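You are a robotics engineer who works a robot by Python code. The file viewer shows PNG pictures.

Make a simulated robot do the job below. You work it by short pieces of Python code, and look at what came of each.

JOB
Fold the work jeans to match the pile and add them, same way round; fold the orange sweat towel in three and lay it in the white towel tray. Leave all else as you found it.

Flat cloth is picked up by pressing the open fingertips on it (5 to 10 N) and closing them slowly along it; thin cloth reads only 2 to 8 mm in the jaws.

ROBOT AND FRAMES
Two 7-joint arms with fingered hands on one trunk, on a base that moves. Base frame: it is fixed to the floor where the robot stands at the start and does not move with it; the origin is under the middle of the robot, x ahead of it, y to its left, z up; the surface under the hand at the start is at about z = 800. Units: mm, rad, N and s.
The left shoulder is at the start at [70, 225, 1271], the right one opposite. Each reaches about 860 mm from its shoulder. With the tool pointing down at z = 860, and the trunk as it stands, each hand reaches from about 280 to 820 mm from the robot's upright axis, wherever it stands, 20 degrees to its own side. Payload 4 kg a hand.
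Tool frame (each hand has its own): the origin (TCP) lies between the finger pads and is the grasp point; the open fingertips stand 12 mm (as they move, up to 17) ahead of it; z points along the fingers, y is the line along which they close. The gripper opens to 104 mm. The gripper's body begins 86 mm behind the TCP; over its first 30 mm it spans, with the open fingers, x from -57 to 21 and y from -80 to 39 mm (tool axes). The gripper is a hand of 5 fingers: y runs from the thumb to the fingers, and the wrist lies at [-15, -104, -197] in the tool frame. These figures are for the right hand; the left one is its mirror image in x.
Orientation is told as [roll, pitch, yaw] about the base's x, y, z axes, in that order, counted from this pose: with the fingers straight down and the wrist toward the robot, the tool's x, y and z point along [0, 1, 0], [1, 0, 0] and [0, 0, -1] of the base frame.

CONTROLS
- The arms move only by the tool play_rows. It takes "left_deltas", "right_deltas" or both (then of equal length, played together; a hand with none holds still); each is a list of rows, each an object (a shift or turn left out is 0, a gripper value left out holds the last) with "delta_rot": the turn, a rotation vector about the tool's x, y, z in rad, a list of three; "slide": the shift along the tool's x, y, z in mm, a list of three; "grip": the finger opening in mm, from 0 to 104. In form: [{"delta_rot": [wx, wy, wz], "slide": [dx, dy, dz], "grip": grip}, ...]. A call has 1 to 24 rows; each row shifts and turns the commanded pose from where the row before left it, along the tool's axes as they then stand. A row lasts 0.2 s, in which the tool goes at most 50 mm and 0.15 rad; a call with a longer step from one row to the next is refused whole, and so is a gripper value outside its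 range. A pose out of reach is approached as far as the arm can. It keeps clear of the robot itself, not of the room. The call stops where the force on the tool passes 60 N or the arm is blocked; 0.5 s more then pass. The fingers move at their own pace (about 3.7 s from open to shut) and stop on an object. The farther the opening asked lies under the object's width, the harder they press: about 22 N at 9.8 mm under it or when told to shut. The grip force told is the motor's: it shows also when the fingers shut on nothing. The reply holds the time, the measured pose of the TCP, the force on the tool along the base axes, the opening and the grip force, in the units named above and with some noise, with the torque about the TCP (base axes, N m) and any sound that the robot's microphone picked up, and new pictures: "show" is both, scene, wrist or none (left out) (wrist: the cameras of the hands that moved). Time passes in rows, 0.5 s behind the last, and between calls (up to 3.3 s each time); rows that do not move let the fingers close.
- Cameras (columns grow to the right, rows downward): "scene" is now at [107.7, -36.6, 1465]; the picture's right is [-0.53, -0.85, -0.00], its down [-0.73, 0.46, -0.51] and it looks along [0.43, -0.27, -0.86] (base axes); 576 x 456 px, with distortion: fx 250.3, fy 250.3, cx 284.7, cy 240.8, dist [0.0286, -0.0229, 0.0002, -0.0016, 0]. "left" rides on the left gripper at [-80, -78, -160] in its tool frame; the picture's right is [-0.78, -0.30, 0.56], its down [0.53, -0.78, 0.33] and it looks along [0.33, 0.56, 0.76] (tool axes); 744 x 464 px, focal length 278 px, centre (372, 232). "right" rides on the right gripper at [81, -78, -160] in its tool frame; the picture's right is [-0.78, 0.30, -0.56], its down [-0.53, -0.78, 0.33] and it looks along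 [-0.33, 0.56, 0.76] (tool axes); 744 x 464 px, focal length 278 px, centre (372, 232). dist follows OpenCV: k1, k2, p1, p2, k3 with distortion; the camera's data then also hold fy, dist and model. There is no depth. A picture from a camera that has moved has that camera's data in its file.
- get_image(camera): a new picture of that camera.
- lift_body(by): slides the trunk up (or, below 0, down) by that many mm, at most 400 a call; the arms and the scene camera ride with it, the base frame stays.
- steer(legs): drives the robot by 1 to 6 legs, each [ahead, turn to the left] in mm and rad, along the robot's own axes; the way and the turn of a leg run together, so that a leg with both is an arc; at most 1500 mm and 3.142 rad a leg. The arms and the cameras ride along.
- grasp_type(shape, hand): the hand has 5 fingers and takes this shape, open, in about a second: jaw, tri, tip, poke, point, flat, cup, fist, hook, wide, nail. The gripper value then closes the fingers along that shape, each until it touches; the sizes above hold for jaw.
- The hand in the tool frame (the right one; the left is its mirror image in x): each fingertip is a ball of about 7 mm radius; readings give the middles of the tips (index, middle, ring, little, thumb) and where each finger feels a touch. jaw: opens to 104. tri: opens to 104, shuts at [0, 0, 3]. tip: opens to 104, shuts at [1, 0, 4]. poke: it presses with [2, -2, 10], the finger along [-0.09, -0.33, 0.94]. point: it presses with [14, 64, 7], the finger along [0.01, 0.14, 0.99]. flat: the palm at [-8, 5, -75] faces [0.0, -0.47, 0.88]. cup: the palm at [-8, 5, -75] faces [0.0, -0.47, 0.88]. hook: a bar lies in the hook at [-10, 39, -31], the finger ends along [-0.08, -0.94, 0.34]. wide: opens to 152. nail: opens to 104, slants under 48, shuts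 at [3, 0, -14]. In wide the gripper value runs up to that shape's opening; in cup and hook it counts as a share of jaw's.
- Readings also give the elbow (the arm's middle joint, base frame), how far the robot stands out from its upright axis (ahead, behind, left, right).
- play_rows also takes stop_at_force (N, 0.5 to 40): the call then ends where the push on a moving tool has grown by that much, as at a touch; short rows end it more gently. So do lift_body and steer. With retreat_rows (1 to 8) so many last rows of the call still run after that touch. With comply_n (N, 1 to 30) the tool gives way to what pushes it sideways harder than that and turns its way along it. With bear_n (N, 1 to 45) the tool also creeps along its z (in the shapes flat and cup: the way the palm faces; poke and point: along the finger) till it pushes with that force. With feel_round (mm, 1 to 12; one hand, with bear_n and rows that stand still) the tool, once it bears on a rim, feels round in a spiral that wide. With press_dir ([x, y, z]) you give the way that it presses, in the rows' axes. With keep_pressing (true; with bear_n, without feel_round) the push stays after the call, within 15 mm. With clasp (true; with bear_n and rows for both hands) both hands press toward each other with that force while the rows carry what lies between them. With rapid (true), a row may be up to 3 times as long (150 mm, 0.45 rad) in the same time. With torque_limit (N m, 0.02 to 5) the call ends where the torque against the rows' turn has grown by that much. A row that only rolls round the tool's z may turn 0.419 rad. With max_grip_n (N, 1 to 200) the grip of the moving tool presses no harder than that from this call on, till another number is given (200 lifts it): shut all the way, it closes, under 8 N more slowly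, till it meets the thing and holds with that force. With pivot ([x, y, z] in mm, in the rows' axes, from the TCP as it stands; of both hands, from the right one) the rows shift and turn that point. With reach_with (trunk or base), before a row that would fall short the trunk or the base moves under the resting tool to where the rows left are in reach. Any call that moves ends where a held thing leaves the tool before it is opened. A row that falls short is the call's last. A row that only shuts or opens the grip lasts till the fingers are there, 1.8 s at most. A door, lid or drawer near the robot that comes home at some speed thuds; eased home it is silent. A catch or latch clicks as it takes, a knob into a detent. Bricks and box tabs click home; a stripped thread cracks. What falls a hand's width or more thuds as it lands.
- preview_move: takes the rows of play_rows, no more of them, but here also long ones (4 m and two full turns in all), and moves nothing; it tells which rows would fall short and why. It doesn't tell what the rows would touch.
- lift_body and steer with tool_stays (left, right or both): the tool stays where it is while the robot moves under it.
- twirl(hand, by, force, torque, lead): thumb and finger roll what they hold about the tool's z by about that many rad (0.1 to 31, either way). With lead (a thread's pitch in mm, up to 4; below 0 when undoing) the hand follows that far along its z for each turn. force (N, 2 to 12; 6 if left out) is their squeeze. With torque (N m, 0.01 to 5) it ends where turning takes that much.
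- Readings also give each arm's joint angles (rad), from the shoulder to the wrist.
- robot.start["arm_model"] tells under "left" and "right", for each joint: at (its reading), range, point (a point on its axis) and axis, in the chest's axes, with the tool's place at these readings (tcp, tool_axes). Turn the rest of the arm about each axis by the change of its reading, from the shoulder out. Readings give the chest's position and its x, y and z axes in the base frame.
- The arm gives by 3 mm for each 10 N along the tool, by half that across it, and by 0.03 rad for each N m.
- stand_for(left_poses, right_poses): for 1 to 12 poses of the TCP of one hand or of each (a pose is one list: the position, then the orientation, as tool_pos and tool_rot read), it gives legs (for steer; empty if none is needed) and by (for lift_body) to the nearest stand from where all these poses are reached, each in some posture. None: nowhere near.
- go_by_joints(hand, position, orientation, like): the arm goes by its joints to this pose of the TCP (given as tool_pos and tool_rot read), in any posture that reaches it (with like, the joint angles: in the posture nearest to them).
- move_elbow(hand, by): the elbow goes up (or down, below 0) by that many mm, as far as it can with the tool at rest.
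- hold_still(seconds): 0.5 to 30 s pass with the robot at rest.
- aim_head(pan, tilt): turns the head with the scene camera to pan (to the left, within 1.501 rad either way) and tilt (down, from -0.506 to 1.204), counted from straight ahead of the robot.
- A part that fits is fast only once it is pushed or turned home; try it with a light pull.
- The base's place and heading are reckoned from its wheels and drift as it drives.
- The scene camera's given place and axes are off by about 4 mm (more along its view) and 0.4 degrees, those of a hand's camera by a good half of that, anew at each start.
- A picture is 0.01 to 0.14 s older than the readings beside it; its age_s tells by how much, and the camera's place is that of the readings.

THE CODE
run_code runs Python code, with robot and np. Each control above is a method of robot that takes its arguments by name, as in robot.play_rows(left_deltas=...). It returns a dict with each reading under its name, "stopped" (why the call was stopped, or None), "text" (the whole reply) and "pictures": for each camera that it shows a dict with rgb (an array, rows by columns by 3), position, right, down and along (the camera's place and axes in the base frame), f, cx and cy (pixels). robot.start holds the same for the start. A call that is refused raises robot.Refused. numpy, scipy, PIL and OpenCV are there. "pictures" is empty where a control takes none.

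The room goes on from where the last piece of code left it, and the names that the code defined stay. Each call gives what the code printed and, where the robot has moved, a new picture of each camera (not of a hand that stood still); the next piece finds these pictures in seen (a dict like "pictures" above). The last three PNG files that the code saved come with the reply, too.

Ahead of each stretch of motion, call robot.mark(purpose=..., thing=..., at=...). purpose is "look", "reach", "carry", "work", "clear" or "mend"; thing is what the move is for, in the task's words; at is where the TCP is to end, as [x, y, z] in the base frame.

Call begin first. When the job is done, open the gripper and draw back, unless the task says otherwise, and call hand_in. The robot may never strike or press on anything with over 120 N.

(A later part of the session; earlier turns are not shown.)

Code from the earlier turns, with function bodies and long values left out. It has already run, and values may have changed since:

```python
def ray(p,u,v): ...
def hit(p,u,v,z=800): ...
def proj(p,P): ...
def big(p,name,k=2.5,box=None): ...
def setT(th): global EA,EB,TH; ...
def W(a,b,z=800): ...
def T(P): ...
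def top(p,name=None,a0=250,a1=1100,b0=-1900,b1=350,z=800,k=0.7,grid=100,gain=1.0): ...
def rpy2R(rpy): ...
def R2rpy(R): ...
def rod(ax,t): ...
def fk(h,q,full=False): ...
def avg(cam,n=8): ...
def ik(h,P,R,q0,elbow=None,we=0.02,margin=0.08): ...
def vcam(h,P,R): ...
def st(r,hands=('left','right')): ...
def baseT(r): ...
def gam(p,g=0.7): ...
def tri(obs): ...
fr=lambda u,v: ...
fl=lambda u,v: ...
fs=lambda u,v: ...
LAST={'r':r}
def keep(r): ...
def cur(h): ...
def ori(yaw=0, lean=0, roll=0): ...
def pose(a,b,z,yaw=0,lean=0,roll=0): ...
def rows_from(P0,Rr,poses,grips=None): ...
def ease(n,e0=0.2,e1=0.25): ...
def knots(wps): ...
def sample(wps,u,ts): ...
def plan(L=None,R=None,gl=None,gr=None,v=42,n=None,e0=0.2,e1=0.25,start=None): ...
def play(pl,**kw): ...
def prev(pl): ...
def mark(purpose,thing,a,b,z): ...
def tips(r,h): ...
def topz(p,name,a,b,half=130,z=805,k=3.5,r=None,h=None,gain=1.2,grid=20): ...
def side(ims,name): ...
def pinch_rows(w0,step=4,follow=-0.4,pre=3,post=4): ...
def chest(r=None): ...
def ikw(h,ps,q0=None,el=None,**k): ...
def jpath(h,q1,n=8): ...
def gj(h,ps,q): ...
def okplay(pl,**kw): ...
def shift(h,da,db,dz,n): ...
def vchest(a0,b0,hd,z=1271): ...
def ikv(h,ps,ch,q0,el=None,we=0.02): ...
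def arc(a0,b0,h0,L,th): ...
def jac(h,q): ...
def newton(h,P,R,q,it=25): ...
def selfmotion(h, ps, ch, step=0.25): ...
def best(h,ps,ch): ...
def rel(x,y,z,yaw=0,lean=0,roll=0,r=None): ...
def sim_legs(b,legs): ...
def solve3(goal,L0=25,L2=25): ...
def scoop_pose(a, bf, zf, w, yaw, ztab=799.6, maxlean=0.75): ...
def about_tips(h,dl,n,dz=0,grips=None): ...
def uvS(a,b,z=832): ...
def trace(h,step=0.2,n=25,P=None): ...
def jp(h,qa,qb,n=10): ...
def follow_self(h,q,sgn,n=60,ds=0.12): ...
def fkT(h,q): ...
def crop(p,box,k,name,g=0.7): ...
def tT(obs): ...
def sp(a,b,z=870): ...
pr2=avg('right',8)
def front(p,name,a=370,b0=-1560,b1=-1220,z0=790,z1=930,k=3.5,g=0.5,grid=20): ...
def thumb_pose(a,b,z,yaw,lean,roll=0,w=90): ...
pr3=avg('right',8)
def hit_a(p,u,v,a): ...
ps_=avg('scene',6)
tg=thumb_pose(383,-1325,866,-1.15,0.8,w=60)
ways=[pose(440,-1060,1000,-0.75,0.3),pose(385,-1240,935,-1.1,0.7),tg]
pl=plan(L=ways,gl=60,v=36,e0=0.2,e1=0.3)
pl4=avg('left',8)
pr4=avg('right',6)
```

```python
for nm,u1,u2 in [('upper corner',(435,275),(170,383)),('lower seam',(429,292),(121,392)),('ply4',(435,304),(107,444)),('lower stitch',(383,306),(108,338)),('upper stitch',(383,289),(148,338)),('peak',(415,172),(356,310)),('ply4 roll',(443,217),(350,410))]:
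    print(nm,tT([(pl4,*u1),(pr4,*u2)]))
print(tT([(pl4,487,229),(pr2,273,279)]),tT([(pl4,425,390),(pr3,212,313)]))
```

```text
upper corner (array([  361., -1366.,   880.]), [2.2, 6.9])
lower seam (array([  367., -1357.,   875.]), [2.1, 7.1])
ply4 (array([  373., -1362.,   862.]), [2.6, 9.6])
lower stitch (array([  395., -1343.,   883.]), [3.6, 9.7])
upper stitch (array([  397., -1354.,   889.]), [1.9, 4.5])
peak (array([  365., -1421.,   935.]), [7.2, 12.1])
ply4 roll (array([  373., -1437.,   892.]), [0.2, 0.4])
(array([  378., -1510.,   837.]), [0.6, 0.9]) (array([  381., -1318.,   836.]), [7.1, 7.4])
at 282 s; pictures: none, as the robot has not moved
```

```python
tg=thumb_pose(387,-1374,858,-1.2,0.95,w=50)
mark('mend','work jeans',*T(tg[0]))
ways=[thumb_pose(385,-1342,859,-1.18,0.9,w=56),tg]
pl=plan(L=ways,gl=50,n=8,e0=0.2,e1=0.3)
r=okplay(pl,stop_at_force=9); r=LAST['r']
pl4=avg('left',6); pr4=avg('right',6)
crop(pl4,(280,150,560,420),3.6,'l.png',0.55)
crop(pr4,(0,220,430,464),2.8,'r.png',0.45)
```

```text
t 284.6 stopped None base [-390.7, -995.9, -0.603] chest z 1345.0
left T [  393.5 -1388.7   889.3] rot [ 0.01 -0.95 -1.63] F [1.5, 3.1, 4.6] w 49.5 gf 0.2 elb [ 218. -905. 1021.] q [ 0.13 -0.07 -1.05  1.18  0.08  0.3  -0.01]
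at 285 s; pictures: scene, right, left, l.png, r.png
```

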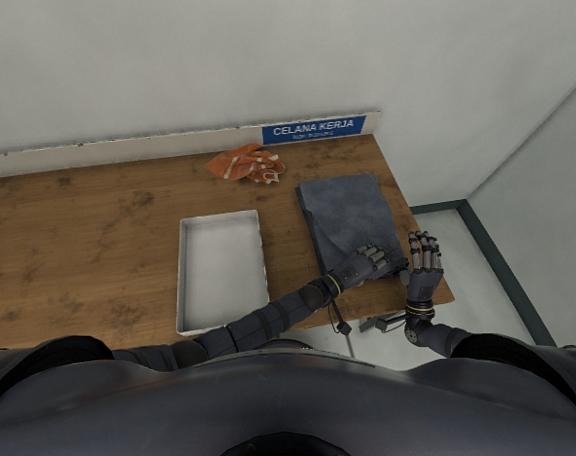

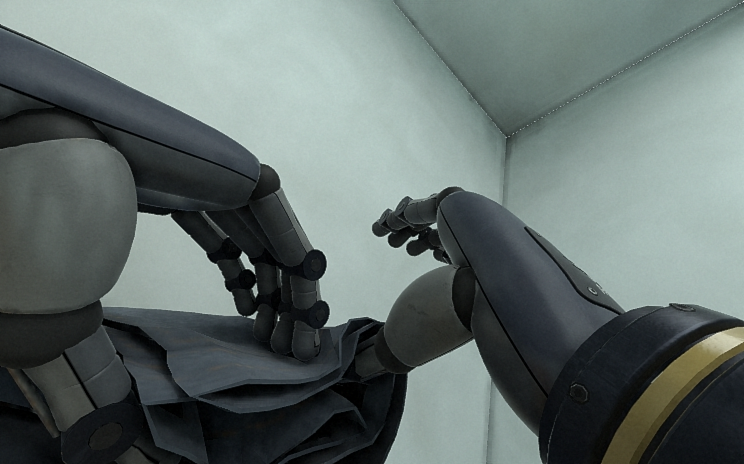

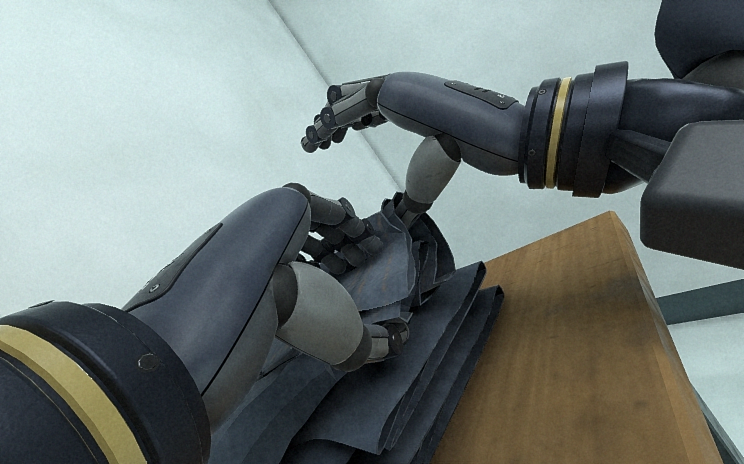

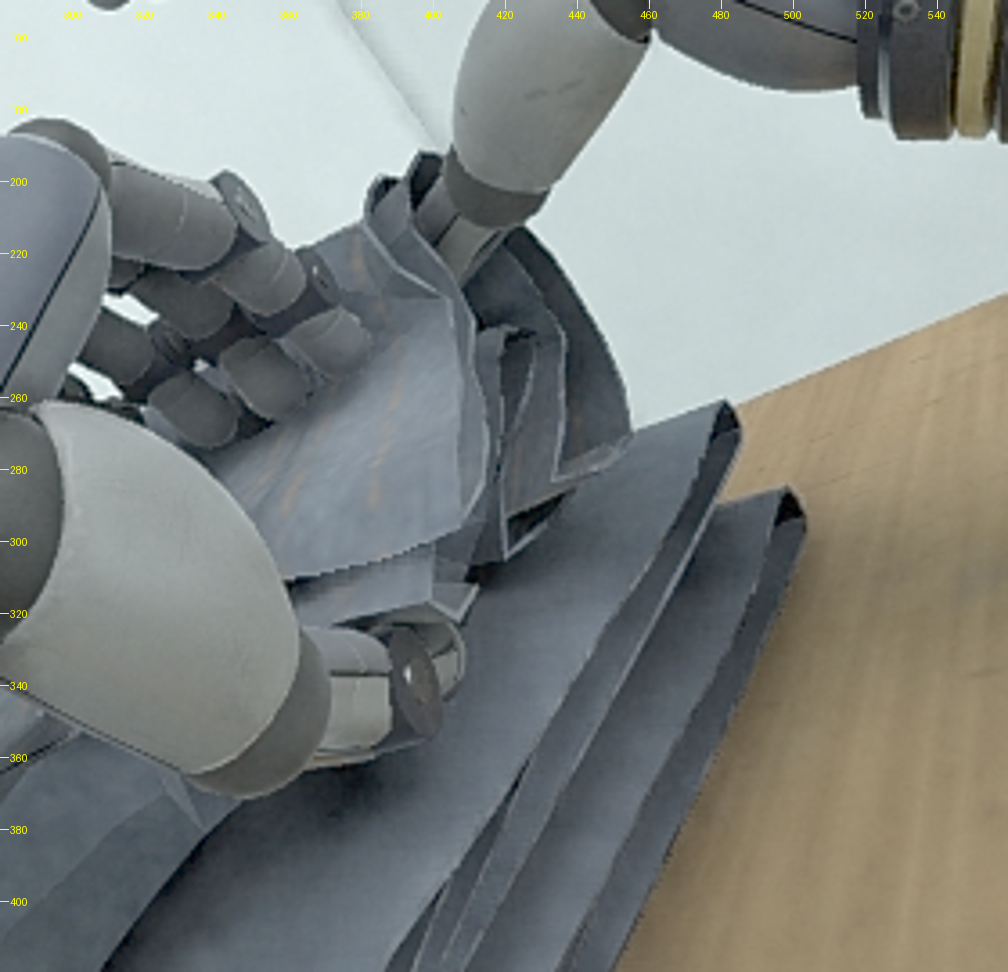

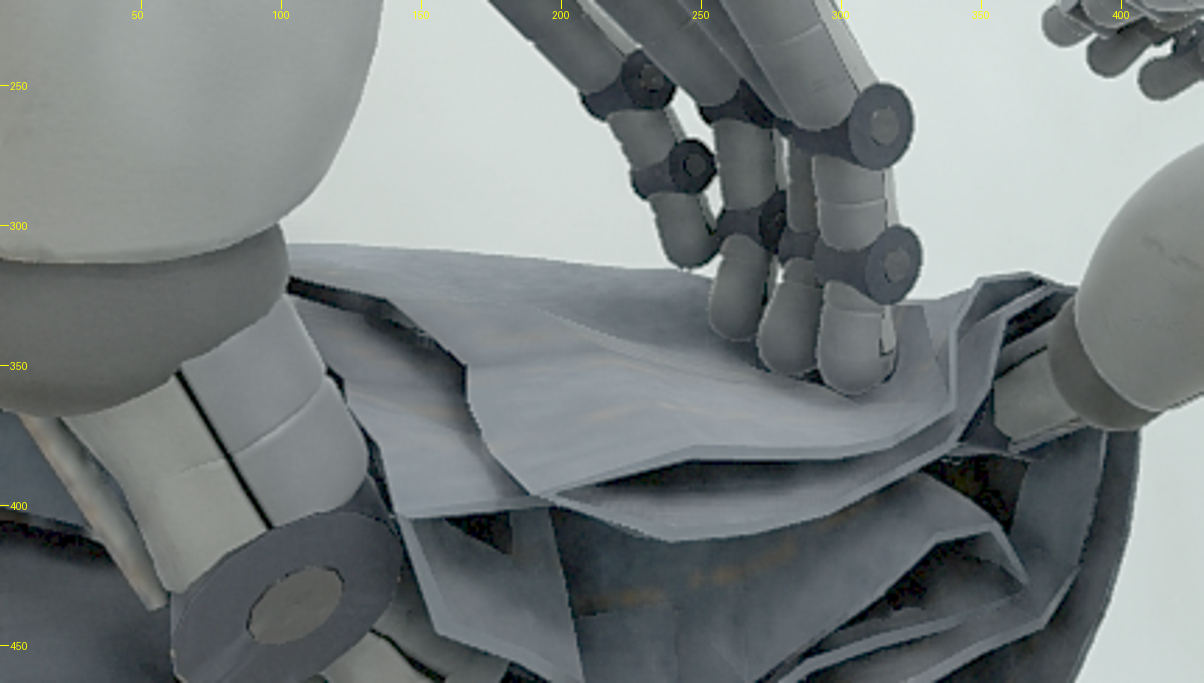

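```python
P,R=cur('left'); up=R.T@np.array([0,0,1.])
rows=[]
for i in range(9):
    w=max(0,50-5.5*(i+1)); s=np.array([0,-2.3,0])+up*0.45
    rows.append({'slide':s.tolist(),'grip':float(w)})
rows+= [{'grip':0.0}]*2
r=play({'left_deltas':rows}); r=LAST['r']; print(r['left_fingertips'])
pl4=avg('left',6); pr4=avg('right',6)
crop(pl4,(280,150,560,420),3.6,'l.png',0.55)
crop(pr4,(0,220,430,464),2.8,'r.png',0.45)
```

```text
t 287.3 stopped None base [-390.7, -995.9, -0.603] chest z 1344.2
left T [  389.7 -1378.8   875.1] rot [ 0.01 -0.95 -1.64] F [0.5, -1.1, 1.9] w 10.6 gf 21.8 elb [ 231. -895. 1021.] q [ 0.17 -0.02 -1.14  1.16  0.33  0.36 -0.17]
[[-5.9, 14.9, 3.1], [10.2, 14.4, 4.2], [28.4, 9.9, 0.7], [43.2, 9.6, -12.5], [-2.4, -2.9, 0.5]]
at 287 s; pictures: scene, right, left, l.png, r.png
```

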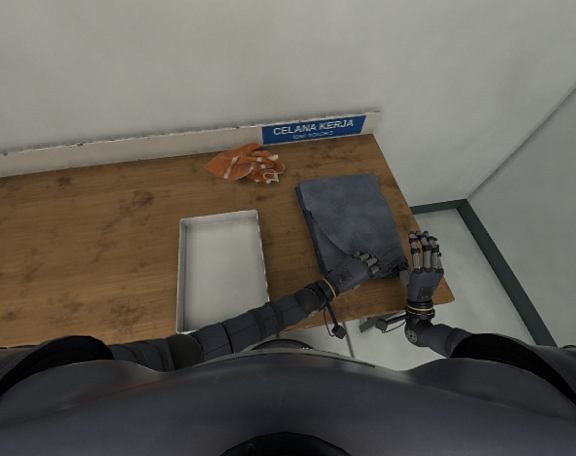

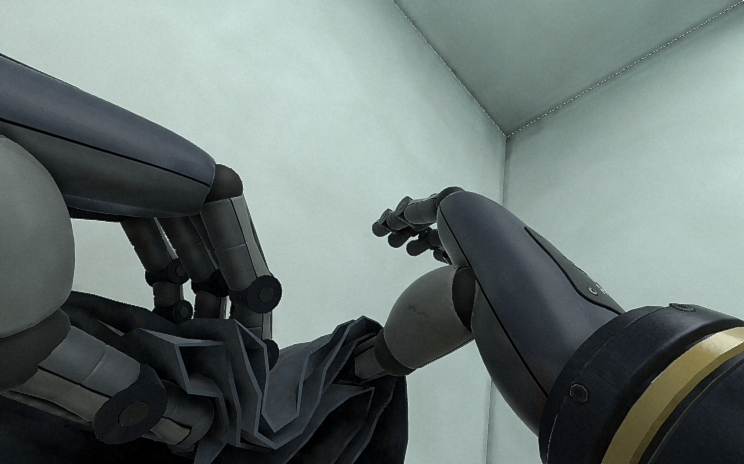

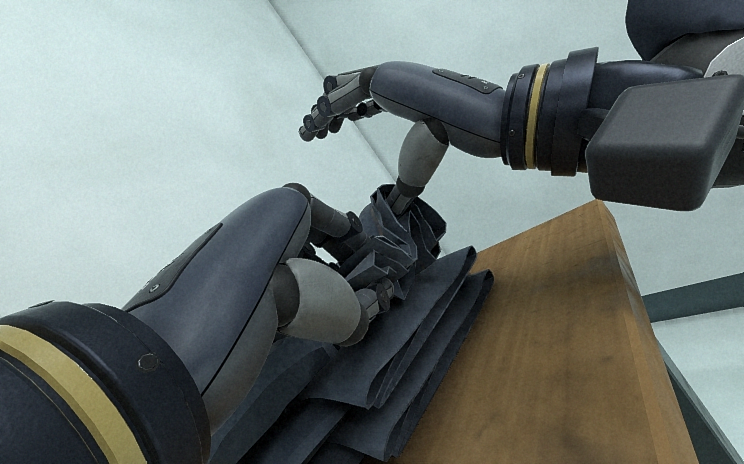

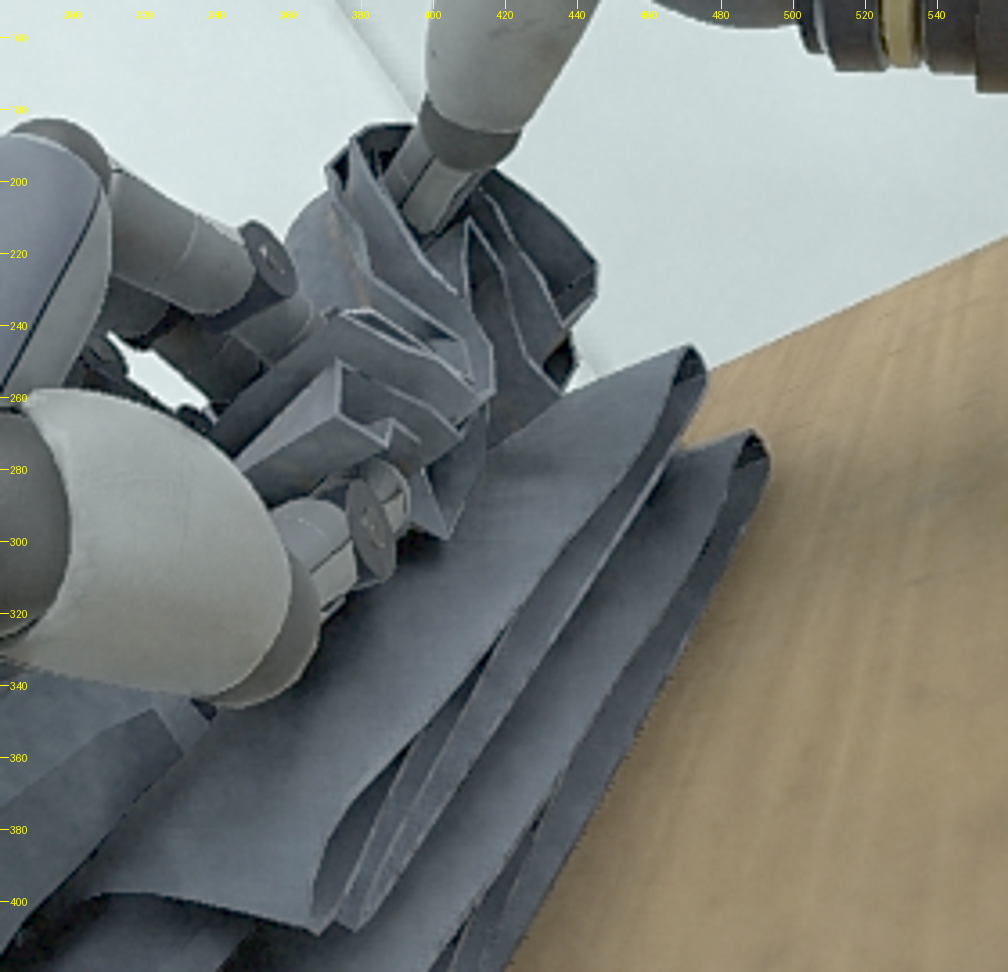

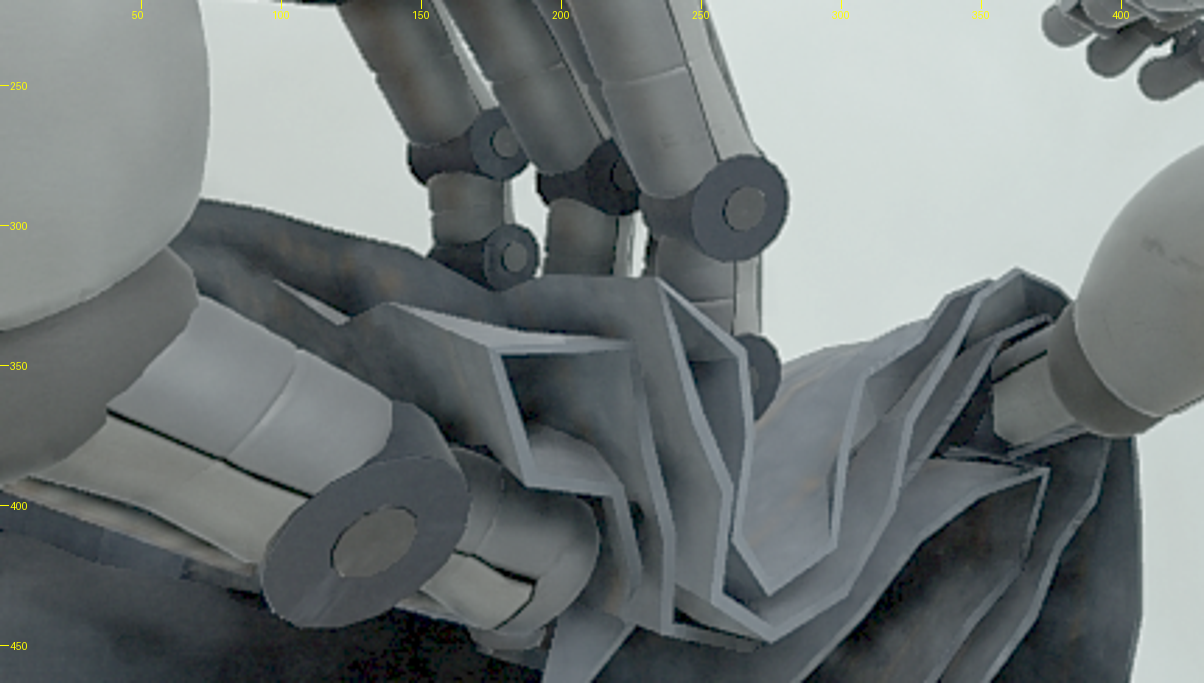

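```python
tl=pose(385,-1343,905,-1.25,0.95); tr=thumb_pose(405,-1488,912,-0.05,1.55)
mark('mend','work jeans',*T(tr[0]))
pl=plan(L=[pose(388,-1368,890,-1.22,0.95),tl],R=[thumb_pose(409,-1462,914,-0.05,1.55),tr],n=12,e0=0.15,e1=0.2)
r=okplay(pl,stop_at_force=12); r=LAST['r']
pl4=avg('left',6); pr4=avg('right',6); ps_=avg('scene',6)
crop(pl4,(280,120,560,420),3.4,'l.png',0.55)
crop(pr4,(0,220,460,464),2.6,'r.png',0.45)
crop(ps_,(285,165,470,320),5.5,'s.png',0.55)
```

```text
t 290.3 stopped None base [-390.7, -995.9, -0.603] chest z 1344.2
left T [  384.5 -1343.5   904.9] rot [-0.01 -0.95 -1.68] F [0.5, -3.1, -1.6] w 6.9 gf 22.1 elb [ 241. -844. 1021.] q [ 0.17  0.13 -1.17  1.41  0.34  0.24 -0.12]
right T [  403.2 -1487.9   965.3] rot [ 0.26 -1.55 -0.74] F [-0.8, 4.0, -1.7] w 89.8 gf 0.0 elb [   59. -1553.  1133.] q [-0.03  0.93 -1.08  1.35  1.13  1.68 -0.28]
at 291 s; pictures: scene, right, left, l.png, r.png, s.png
```

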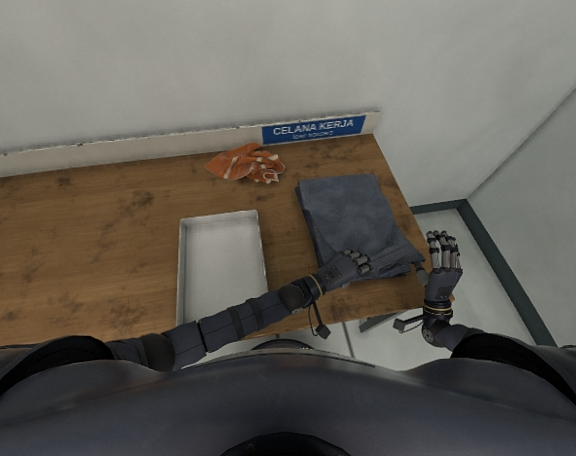

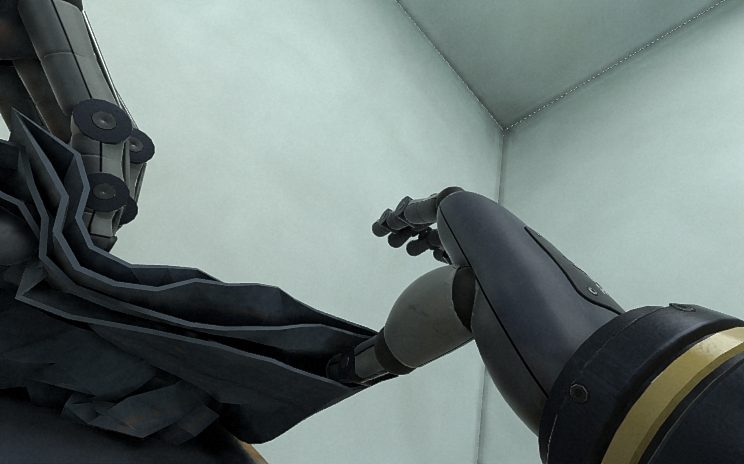

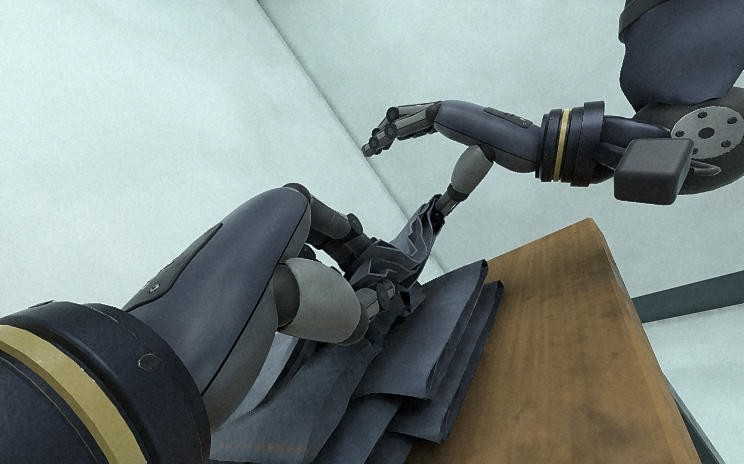

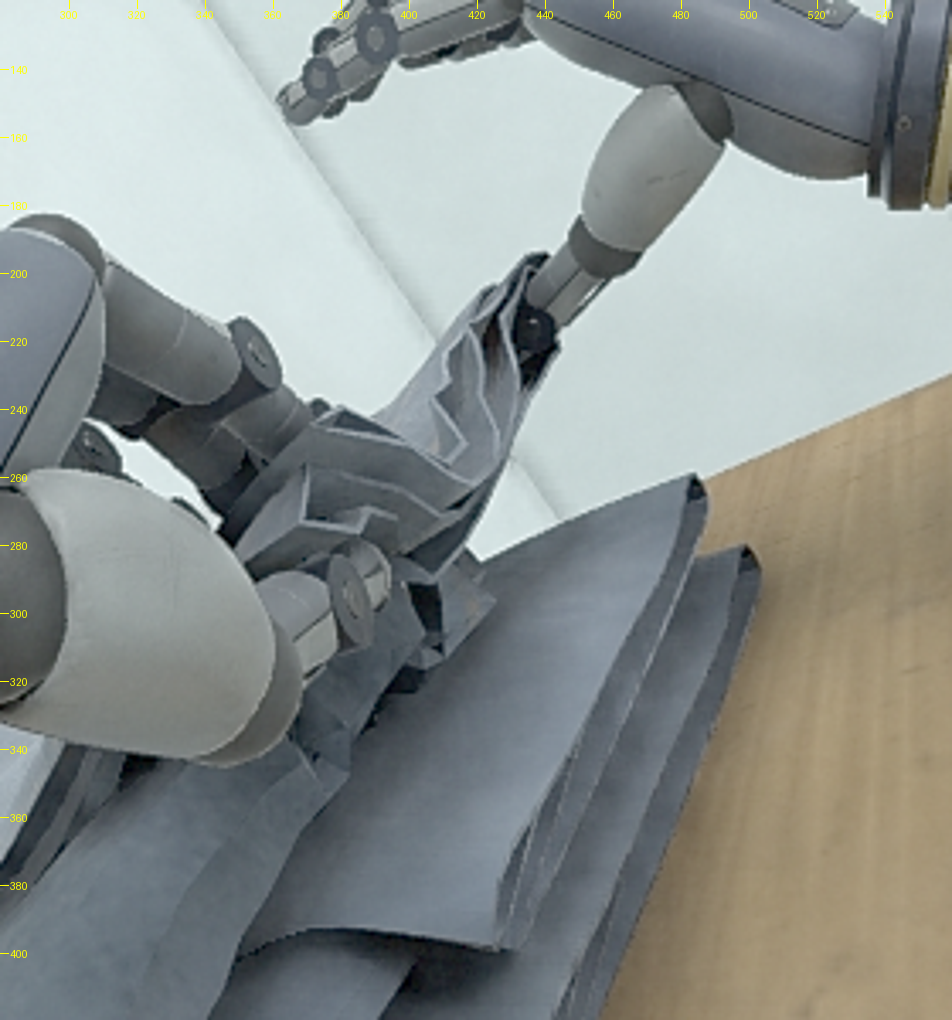

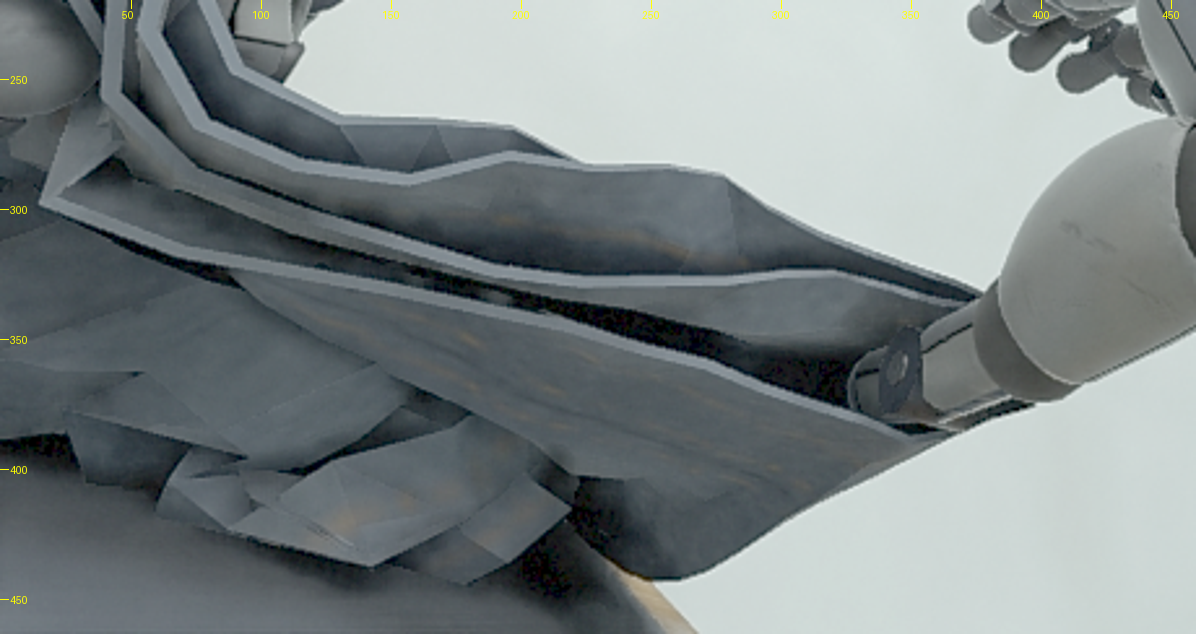

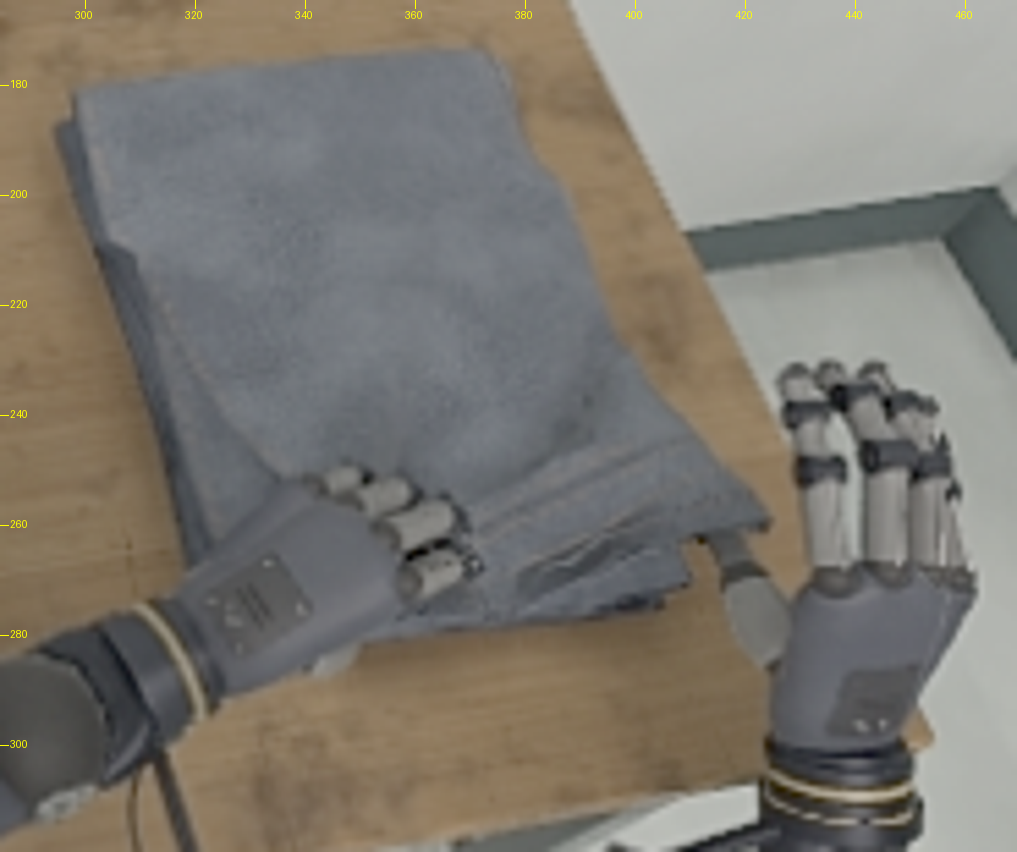

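```python
tl=pose(400,-1345,965,-1.25,0.85); tr=thumb_pose(418,-1488,968,-0.05,1.25)
mark('mend','work jeans',*T(tr[0]))
pl=plan(L=[tl],R=[tr],n=7,e0=0.2,e1=0.3)
r=okplay(pl); r=LAST['r']
pl5=avg('left',10); pr5=avg('right',10)
crop(pl5,(300,200,540,440),4.5,'l.png',0.5)
crop(pr5,(40,264,400,464),3.4,'r.png',0.42)
```

```text
t 293.0 stopped None base [-390.7, -995.9, -0.603] chest z 1344.2
left T [  400.9 -1344.6   964.4] rot [ 0.01 -0.86 -1.69] F [0.7, -1.7, -2.3] w 6.9 gf 22.3 elb [ 242. -841. 1021.] q [ 0.17  0.14 -1.07  1.66  0.34 -0.11 -0.13]
right T [  433.1 -1487.8  1020.6] rot [-0.02 -1.25 -0.47] F [-0.6, 1.8, -1.2] w 90.1 gf 0.1 elb [   50. -1606.  1224.] q [-0.07  1.25 -1.03  1.83  1.4   1.32 -0.49]
at 293 s; pictures: scene, right, left, l.png, r.png
```

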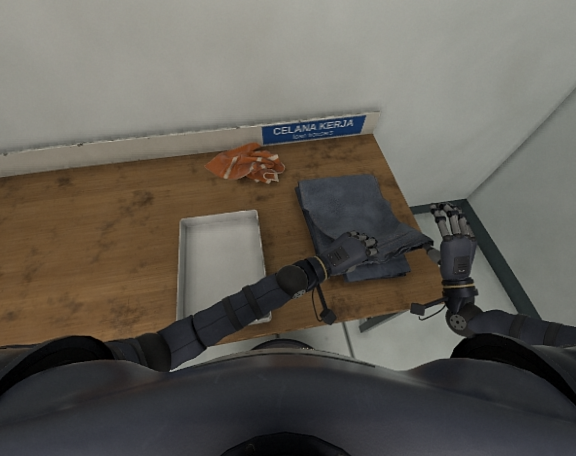

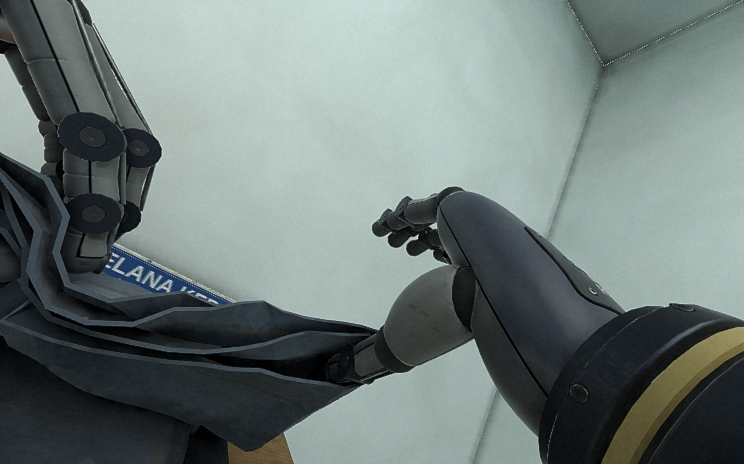

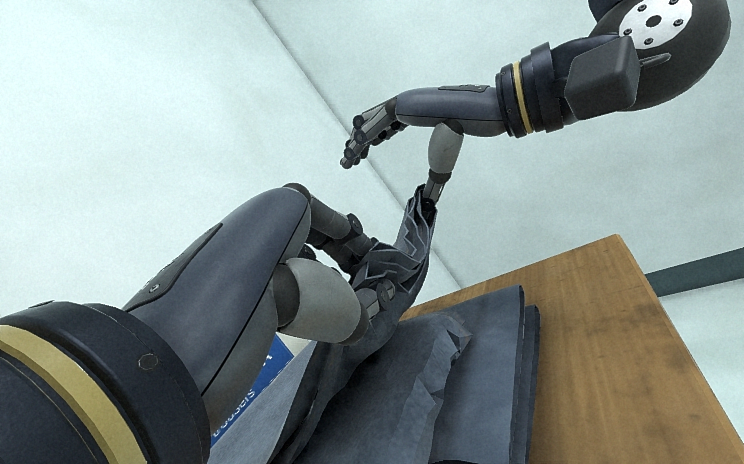

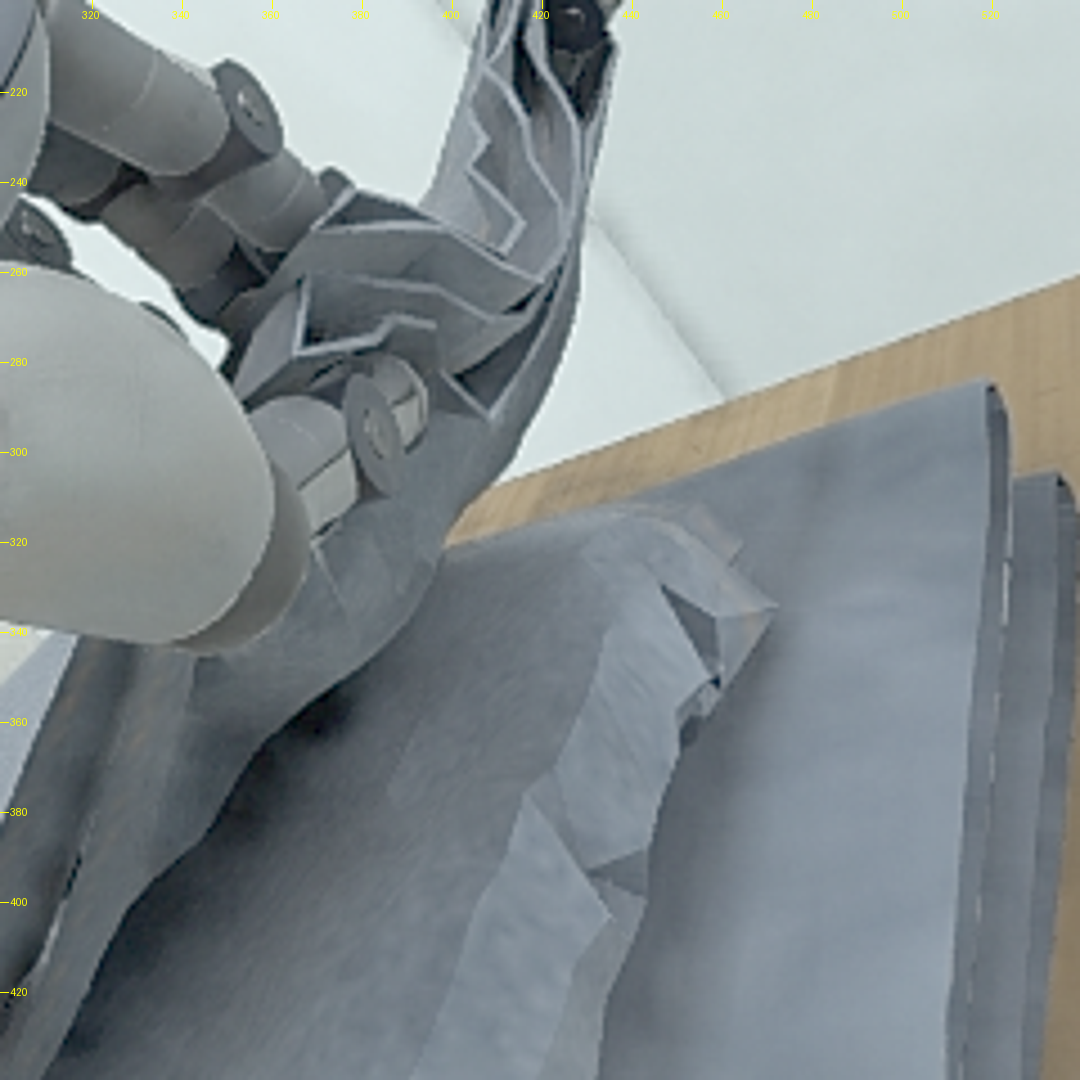

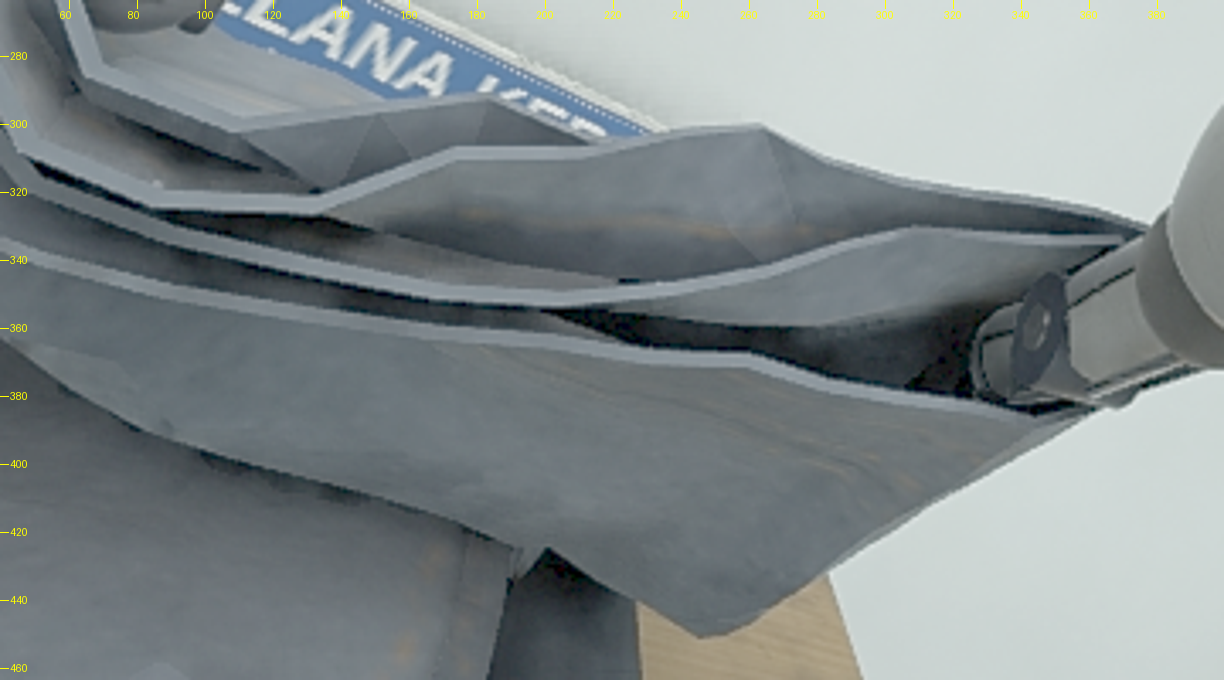

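```python
top(pl5,'t.png',a0=350,a1=620,b0=-1540,b1=-1220,z=868,k=3,grid=20,gain=1.6)
top(pr5,'t2.png',a0=350,a1=620,b0=-1540,b1=-1220,z=868,k=3,grid=20,gain=2.2)
for nm,u1,u2 in [('p1',(472,334),(143,437)),('p2',(464,321),(181,444)),('p3',(455,311),(219,415)),('p4',(447,330),(132,402)),('p5',(435,403),(None))]:
    if u2: print(nm,tT([(pl5,*u1),(pr4,*u2)]))
print(tT([(pl5,472,334),(pl4,426,297)]))
```

```text
p1 (array([  410., -1417.,   857.]), [1.4, 4.3])
p2 (array([  421., -1435.,   858.]), [1.2, 3.5])
p3 (array([  429., -1445.,   869.]), [1.6, 3.9])
p4 (array([  426., -1409.,   868.]), [3.6, 10.0])
(array([  410., -1416.,   856.]), [0.1, 0.0])
at 293 s; pictures: t.png, t2.png
```

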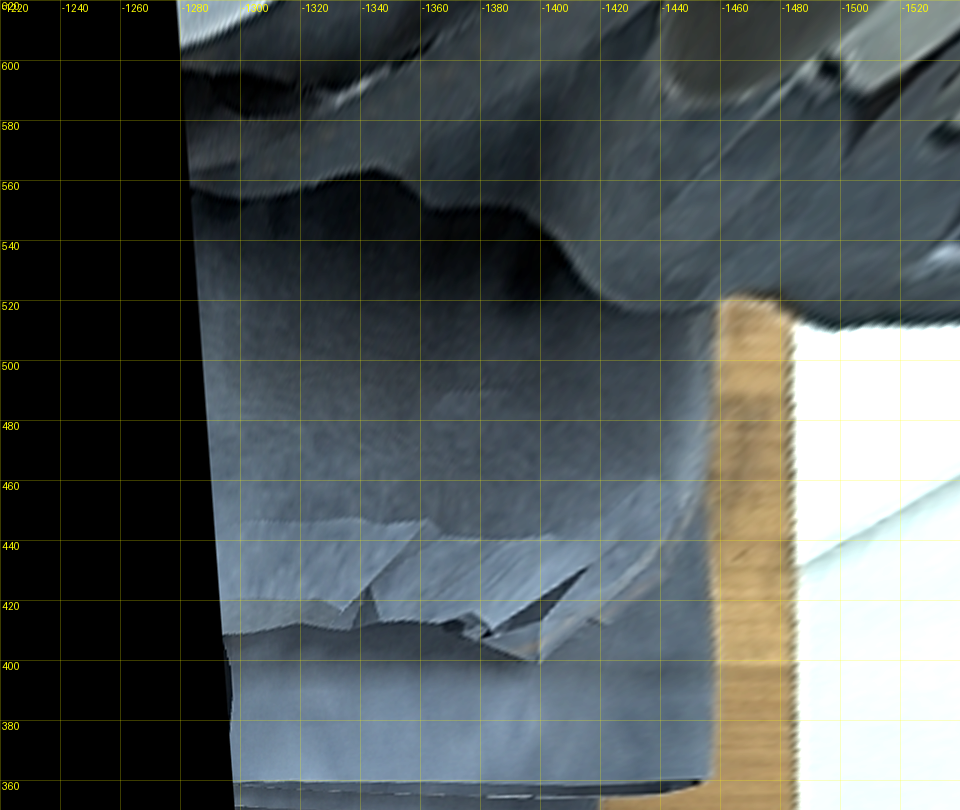

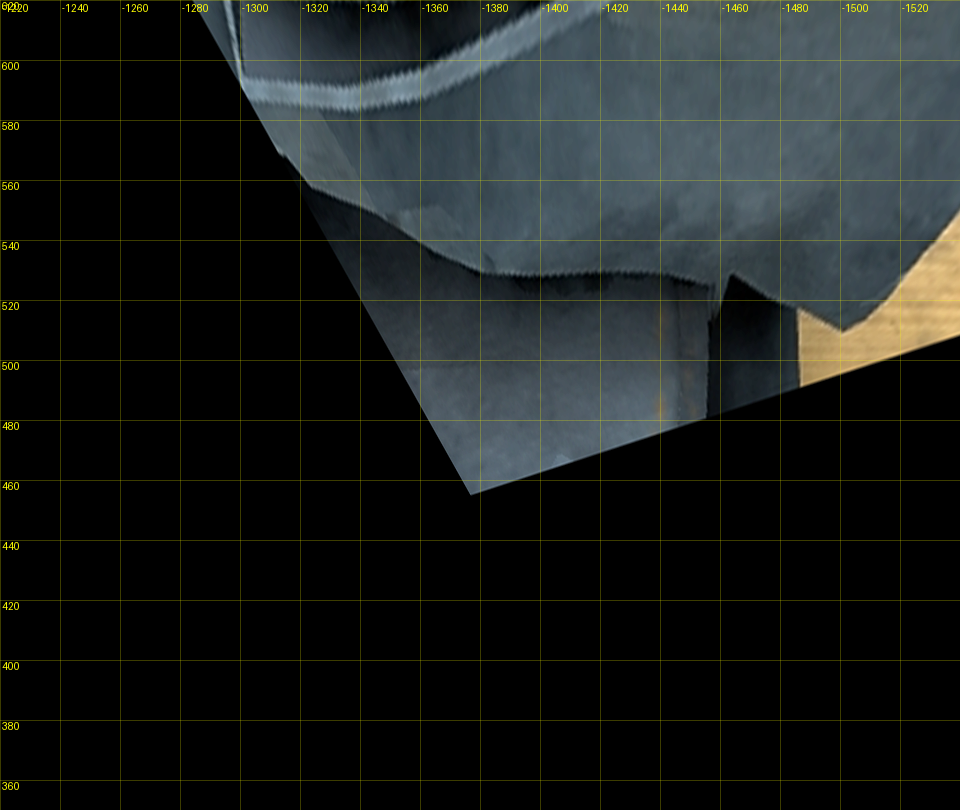

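```python
tl=pose(386,-1348,884,-1.25,0.95); tr=thumb_pose(401,-1491,872,-0.05,1.4)
mark('mend','work jeans',*T(tr[0]))
pl=plan(L=[pose(388,-1346,925,-1.25,0.9),tl],R=[thumb_pose(405,-1490,920,-0.05,1.33),tr],n=10,e0=0.2,e1=0.3)
r=okplay(pl); r=LAST['r']
tr=thumb_pose(325,-1484,874,-0.05,1.4)
mark('clear','work jeans',*T(tr[0]))
pl=plan(R=[thumb_pose(392,-1485,872,-0.05,1.4),thumb_pose(360,-1484,873,-0.05,1.4),tr],v=12,e0=0.2,e1=0.2)
r=okplay(pl); r=LAST['r']
pl5=avg('left',6); pr5=avg('right',8); ps_=avg('scene',6)
crop(pl5,(280,150,560,420),3.4,'l.png',0.5)
crop(pr5,(60,220,460,464),3.0,'r.png',0.45)
top(ps_,'t.png',a0=320,a1=800,b0=-1560,b1=-1200,z=872,k=2.0,grid=50,gain=1.6)
```

```text
t 295.7 stopped None base [-390.7, -995.9, -0.603] chest z 1344.5
left T [  384.6 -1347.4   884.1] rot [-0.01 -0.94 -1.68] F [-0.3, -0.9, 0.2] w 6.9 gf 22.1 elb [ 243. -854. 1021.] q [ 0.18  0.1  -1.19  1.31  0.33  0.29 -0.1 ]
right T [  407.1 -1491.4   925. ] rot [-0.   -1.4  -0.48] F [-1.6, 1.7, -0.4] w 89.8 gf 0.1 elb [   59. -1551.  1131.] q [-0.03  0.92 -1.11  1.3   1.17  1.57 -0.26]
t 298.1 stopped None base [-390.7, -995.9, -0.603] chest z 1345.1
right T [  331.1 -1484.8   926.7] rot [-0.01 -1.4  -0.47] F [-1.7, 0.7, -0.8] w 89.4 gf 0.1 elb [   30. -1558.  1148.] q [-0.17  0.98 -1.15  1.36  1.16  1.73 -0.3 ]
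at 298 s; pictures: scene, right, left, l.png, r.png, t.png
```

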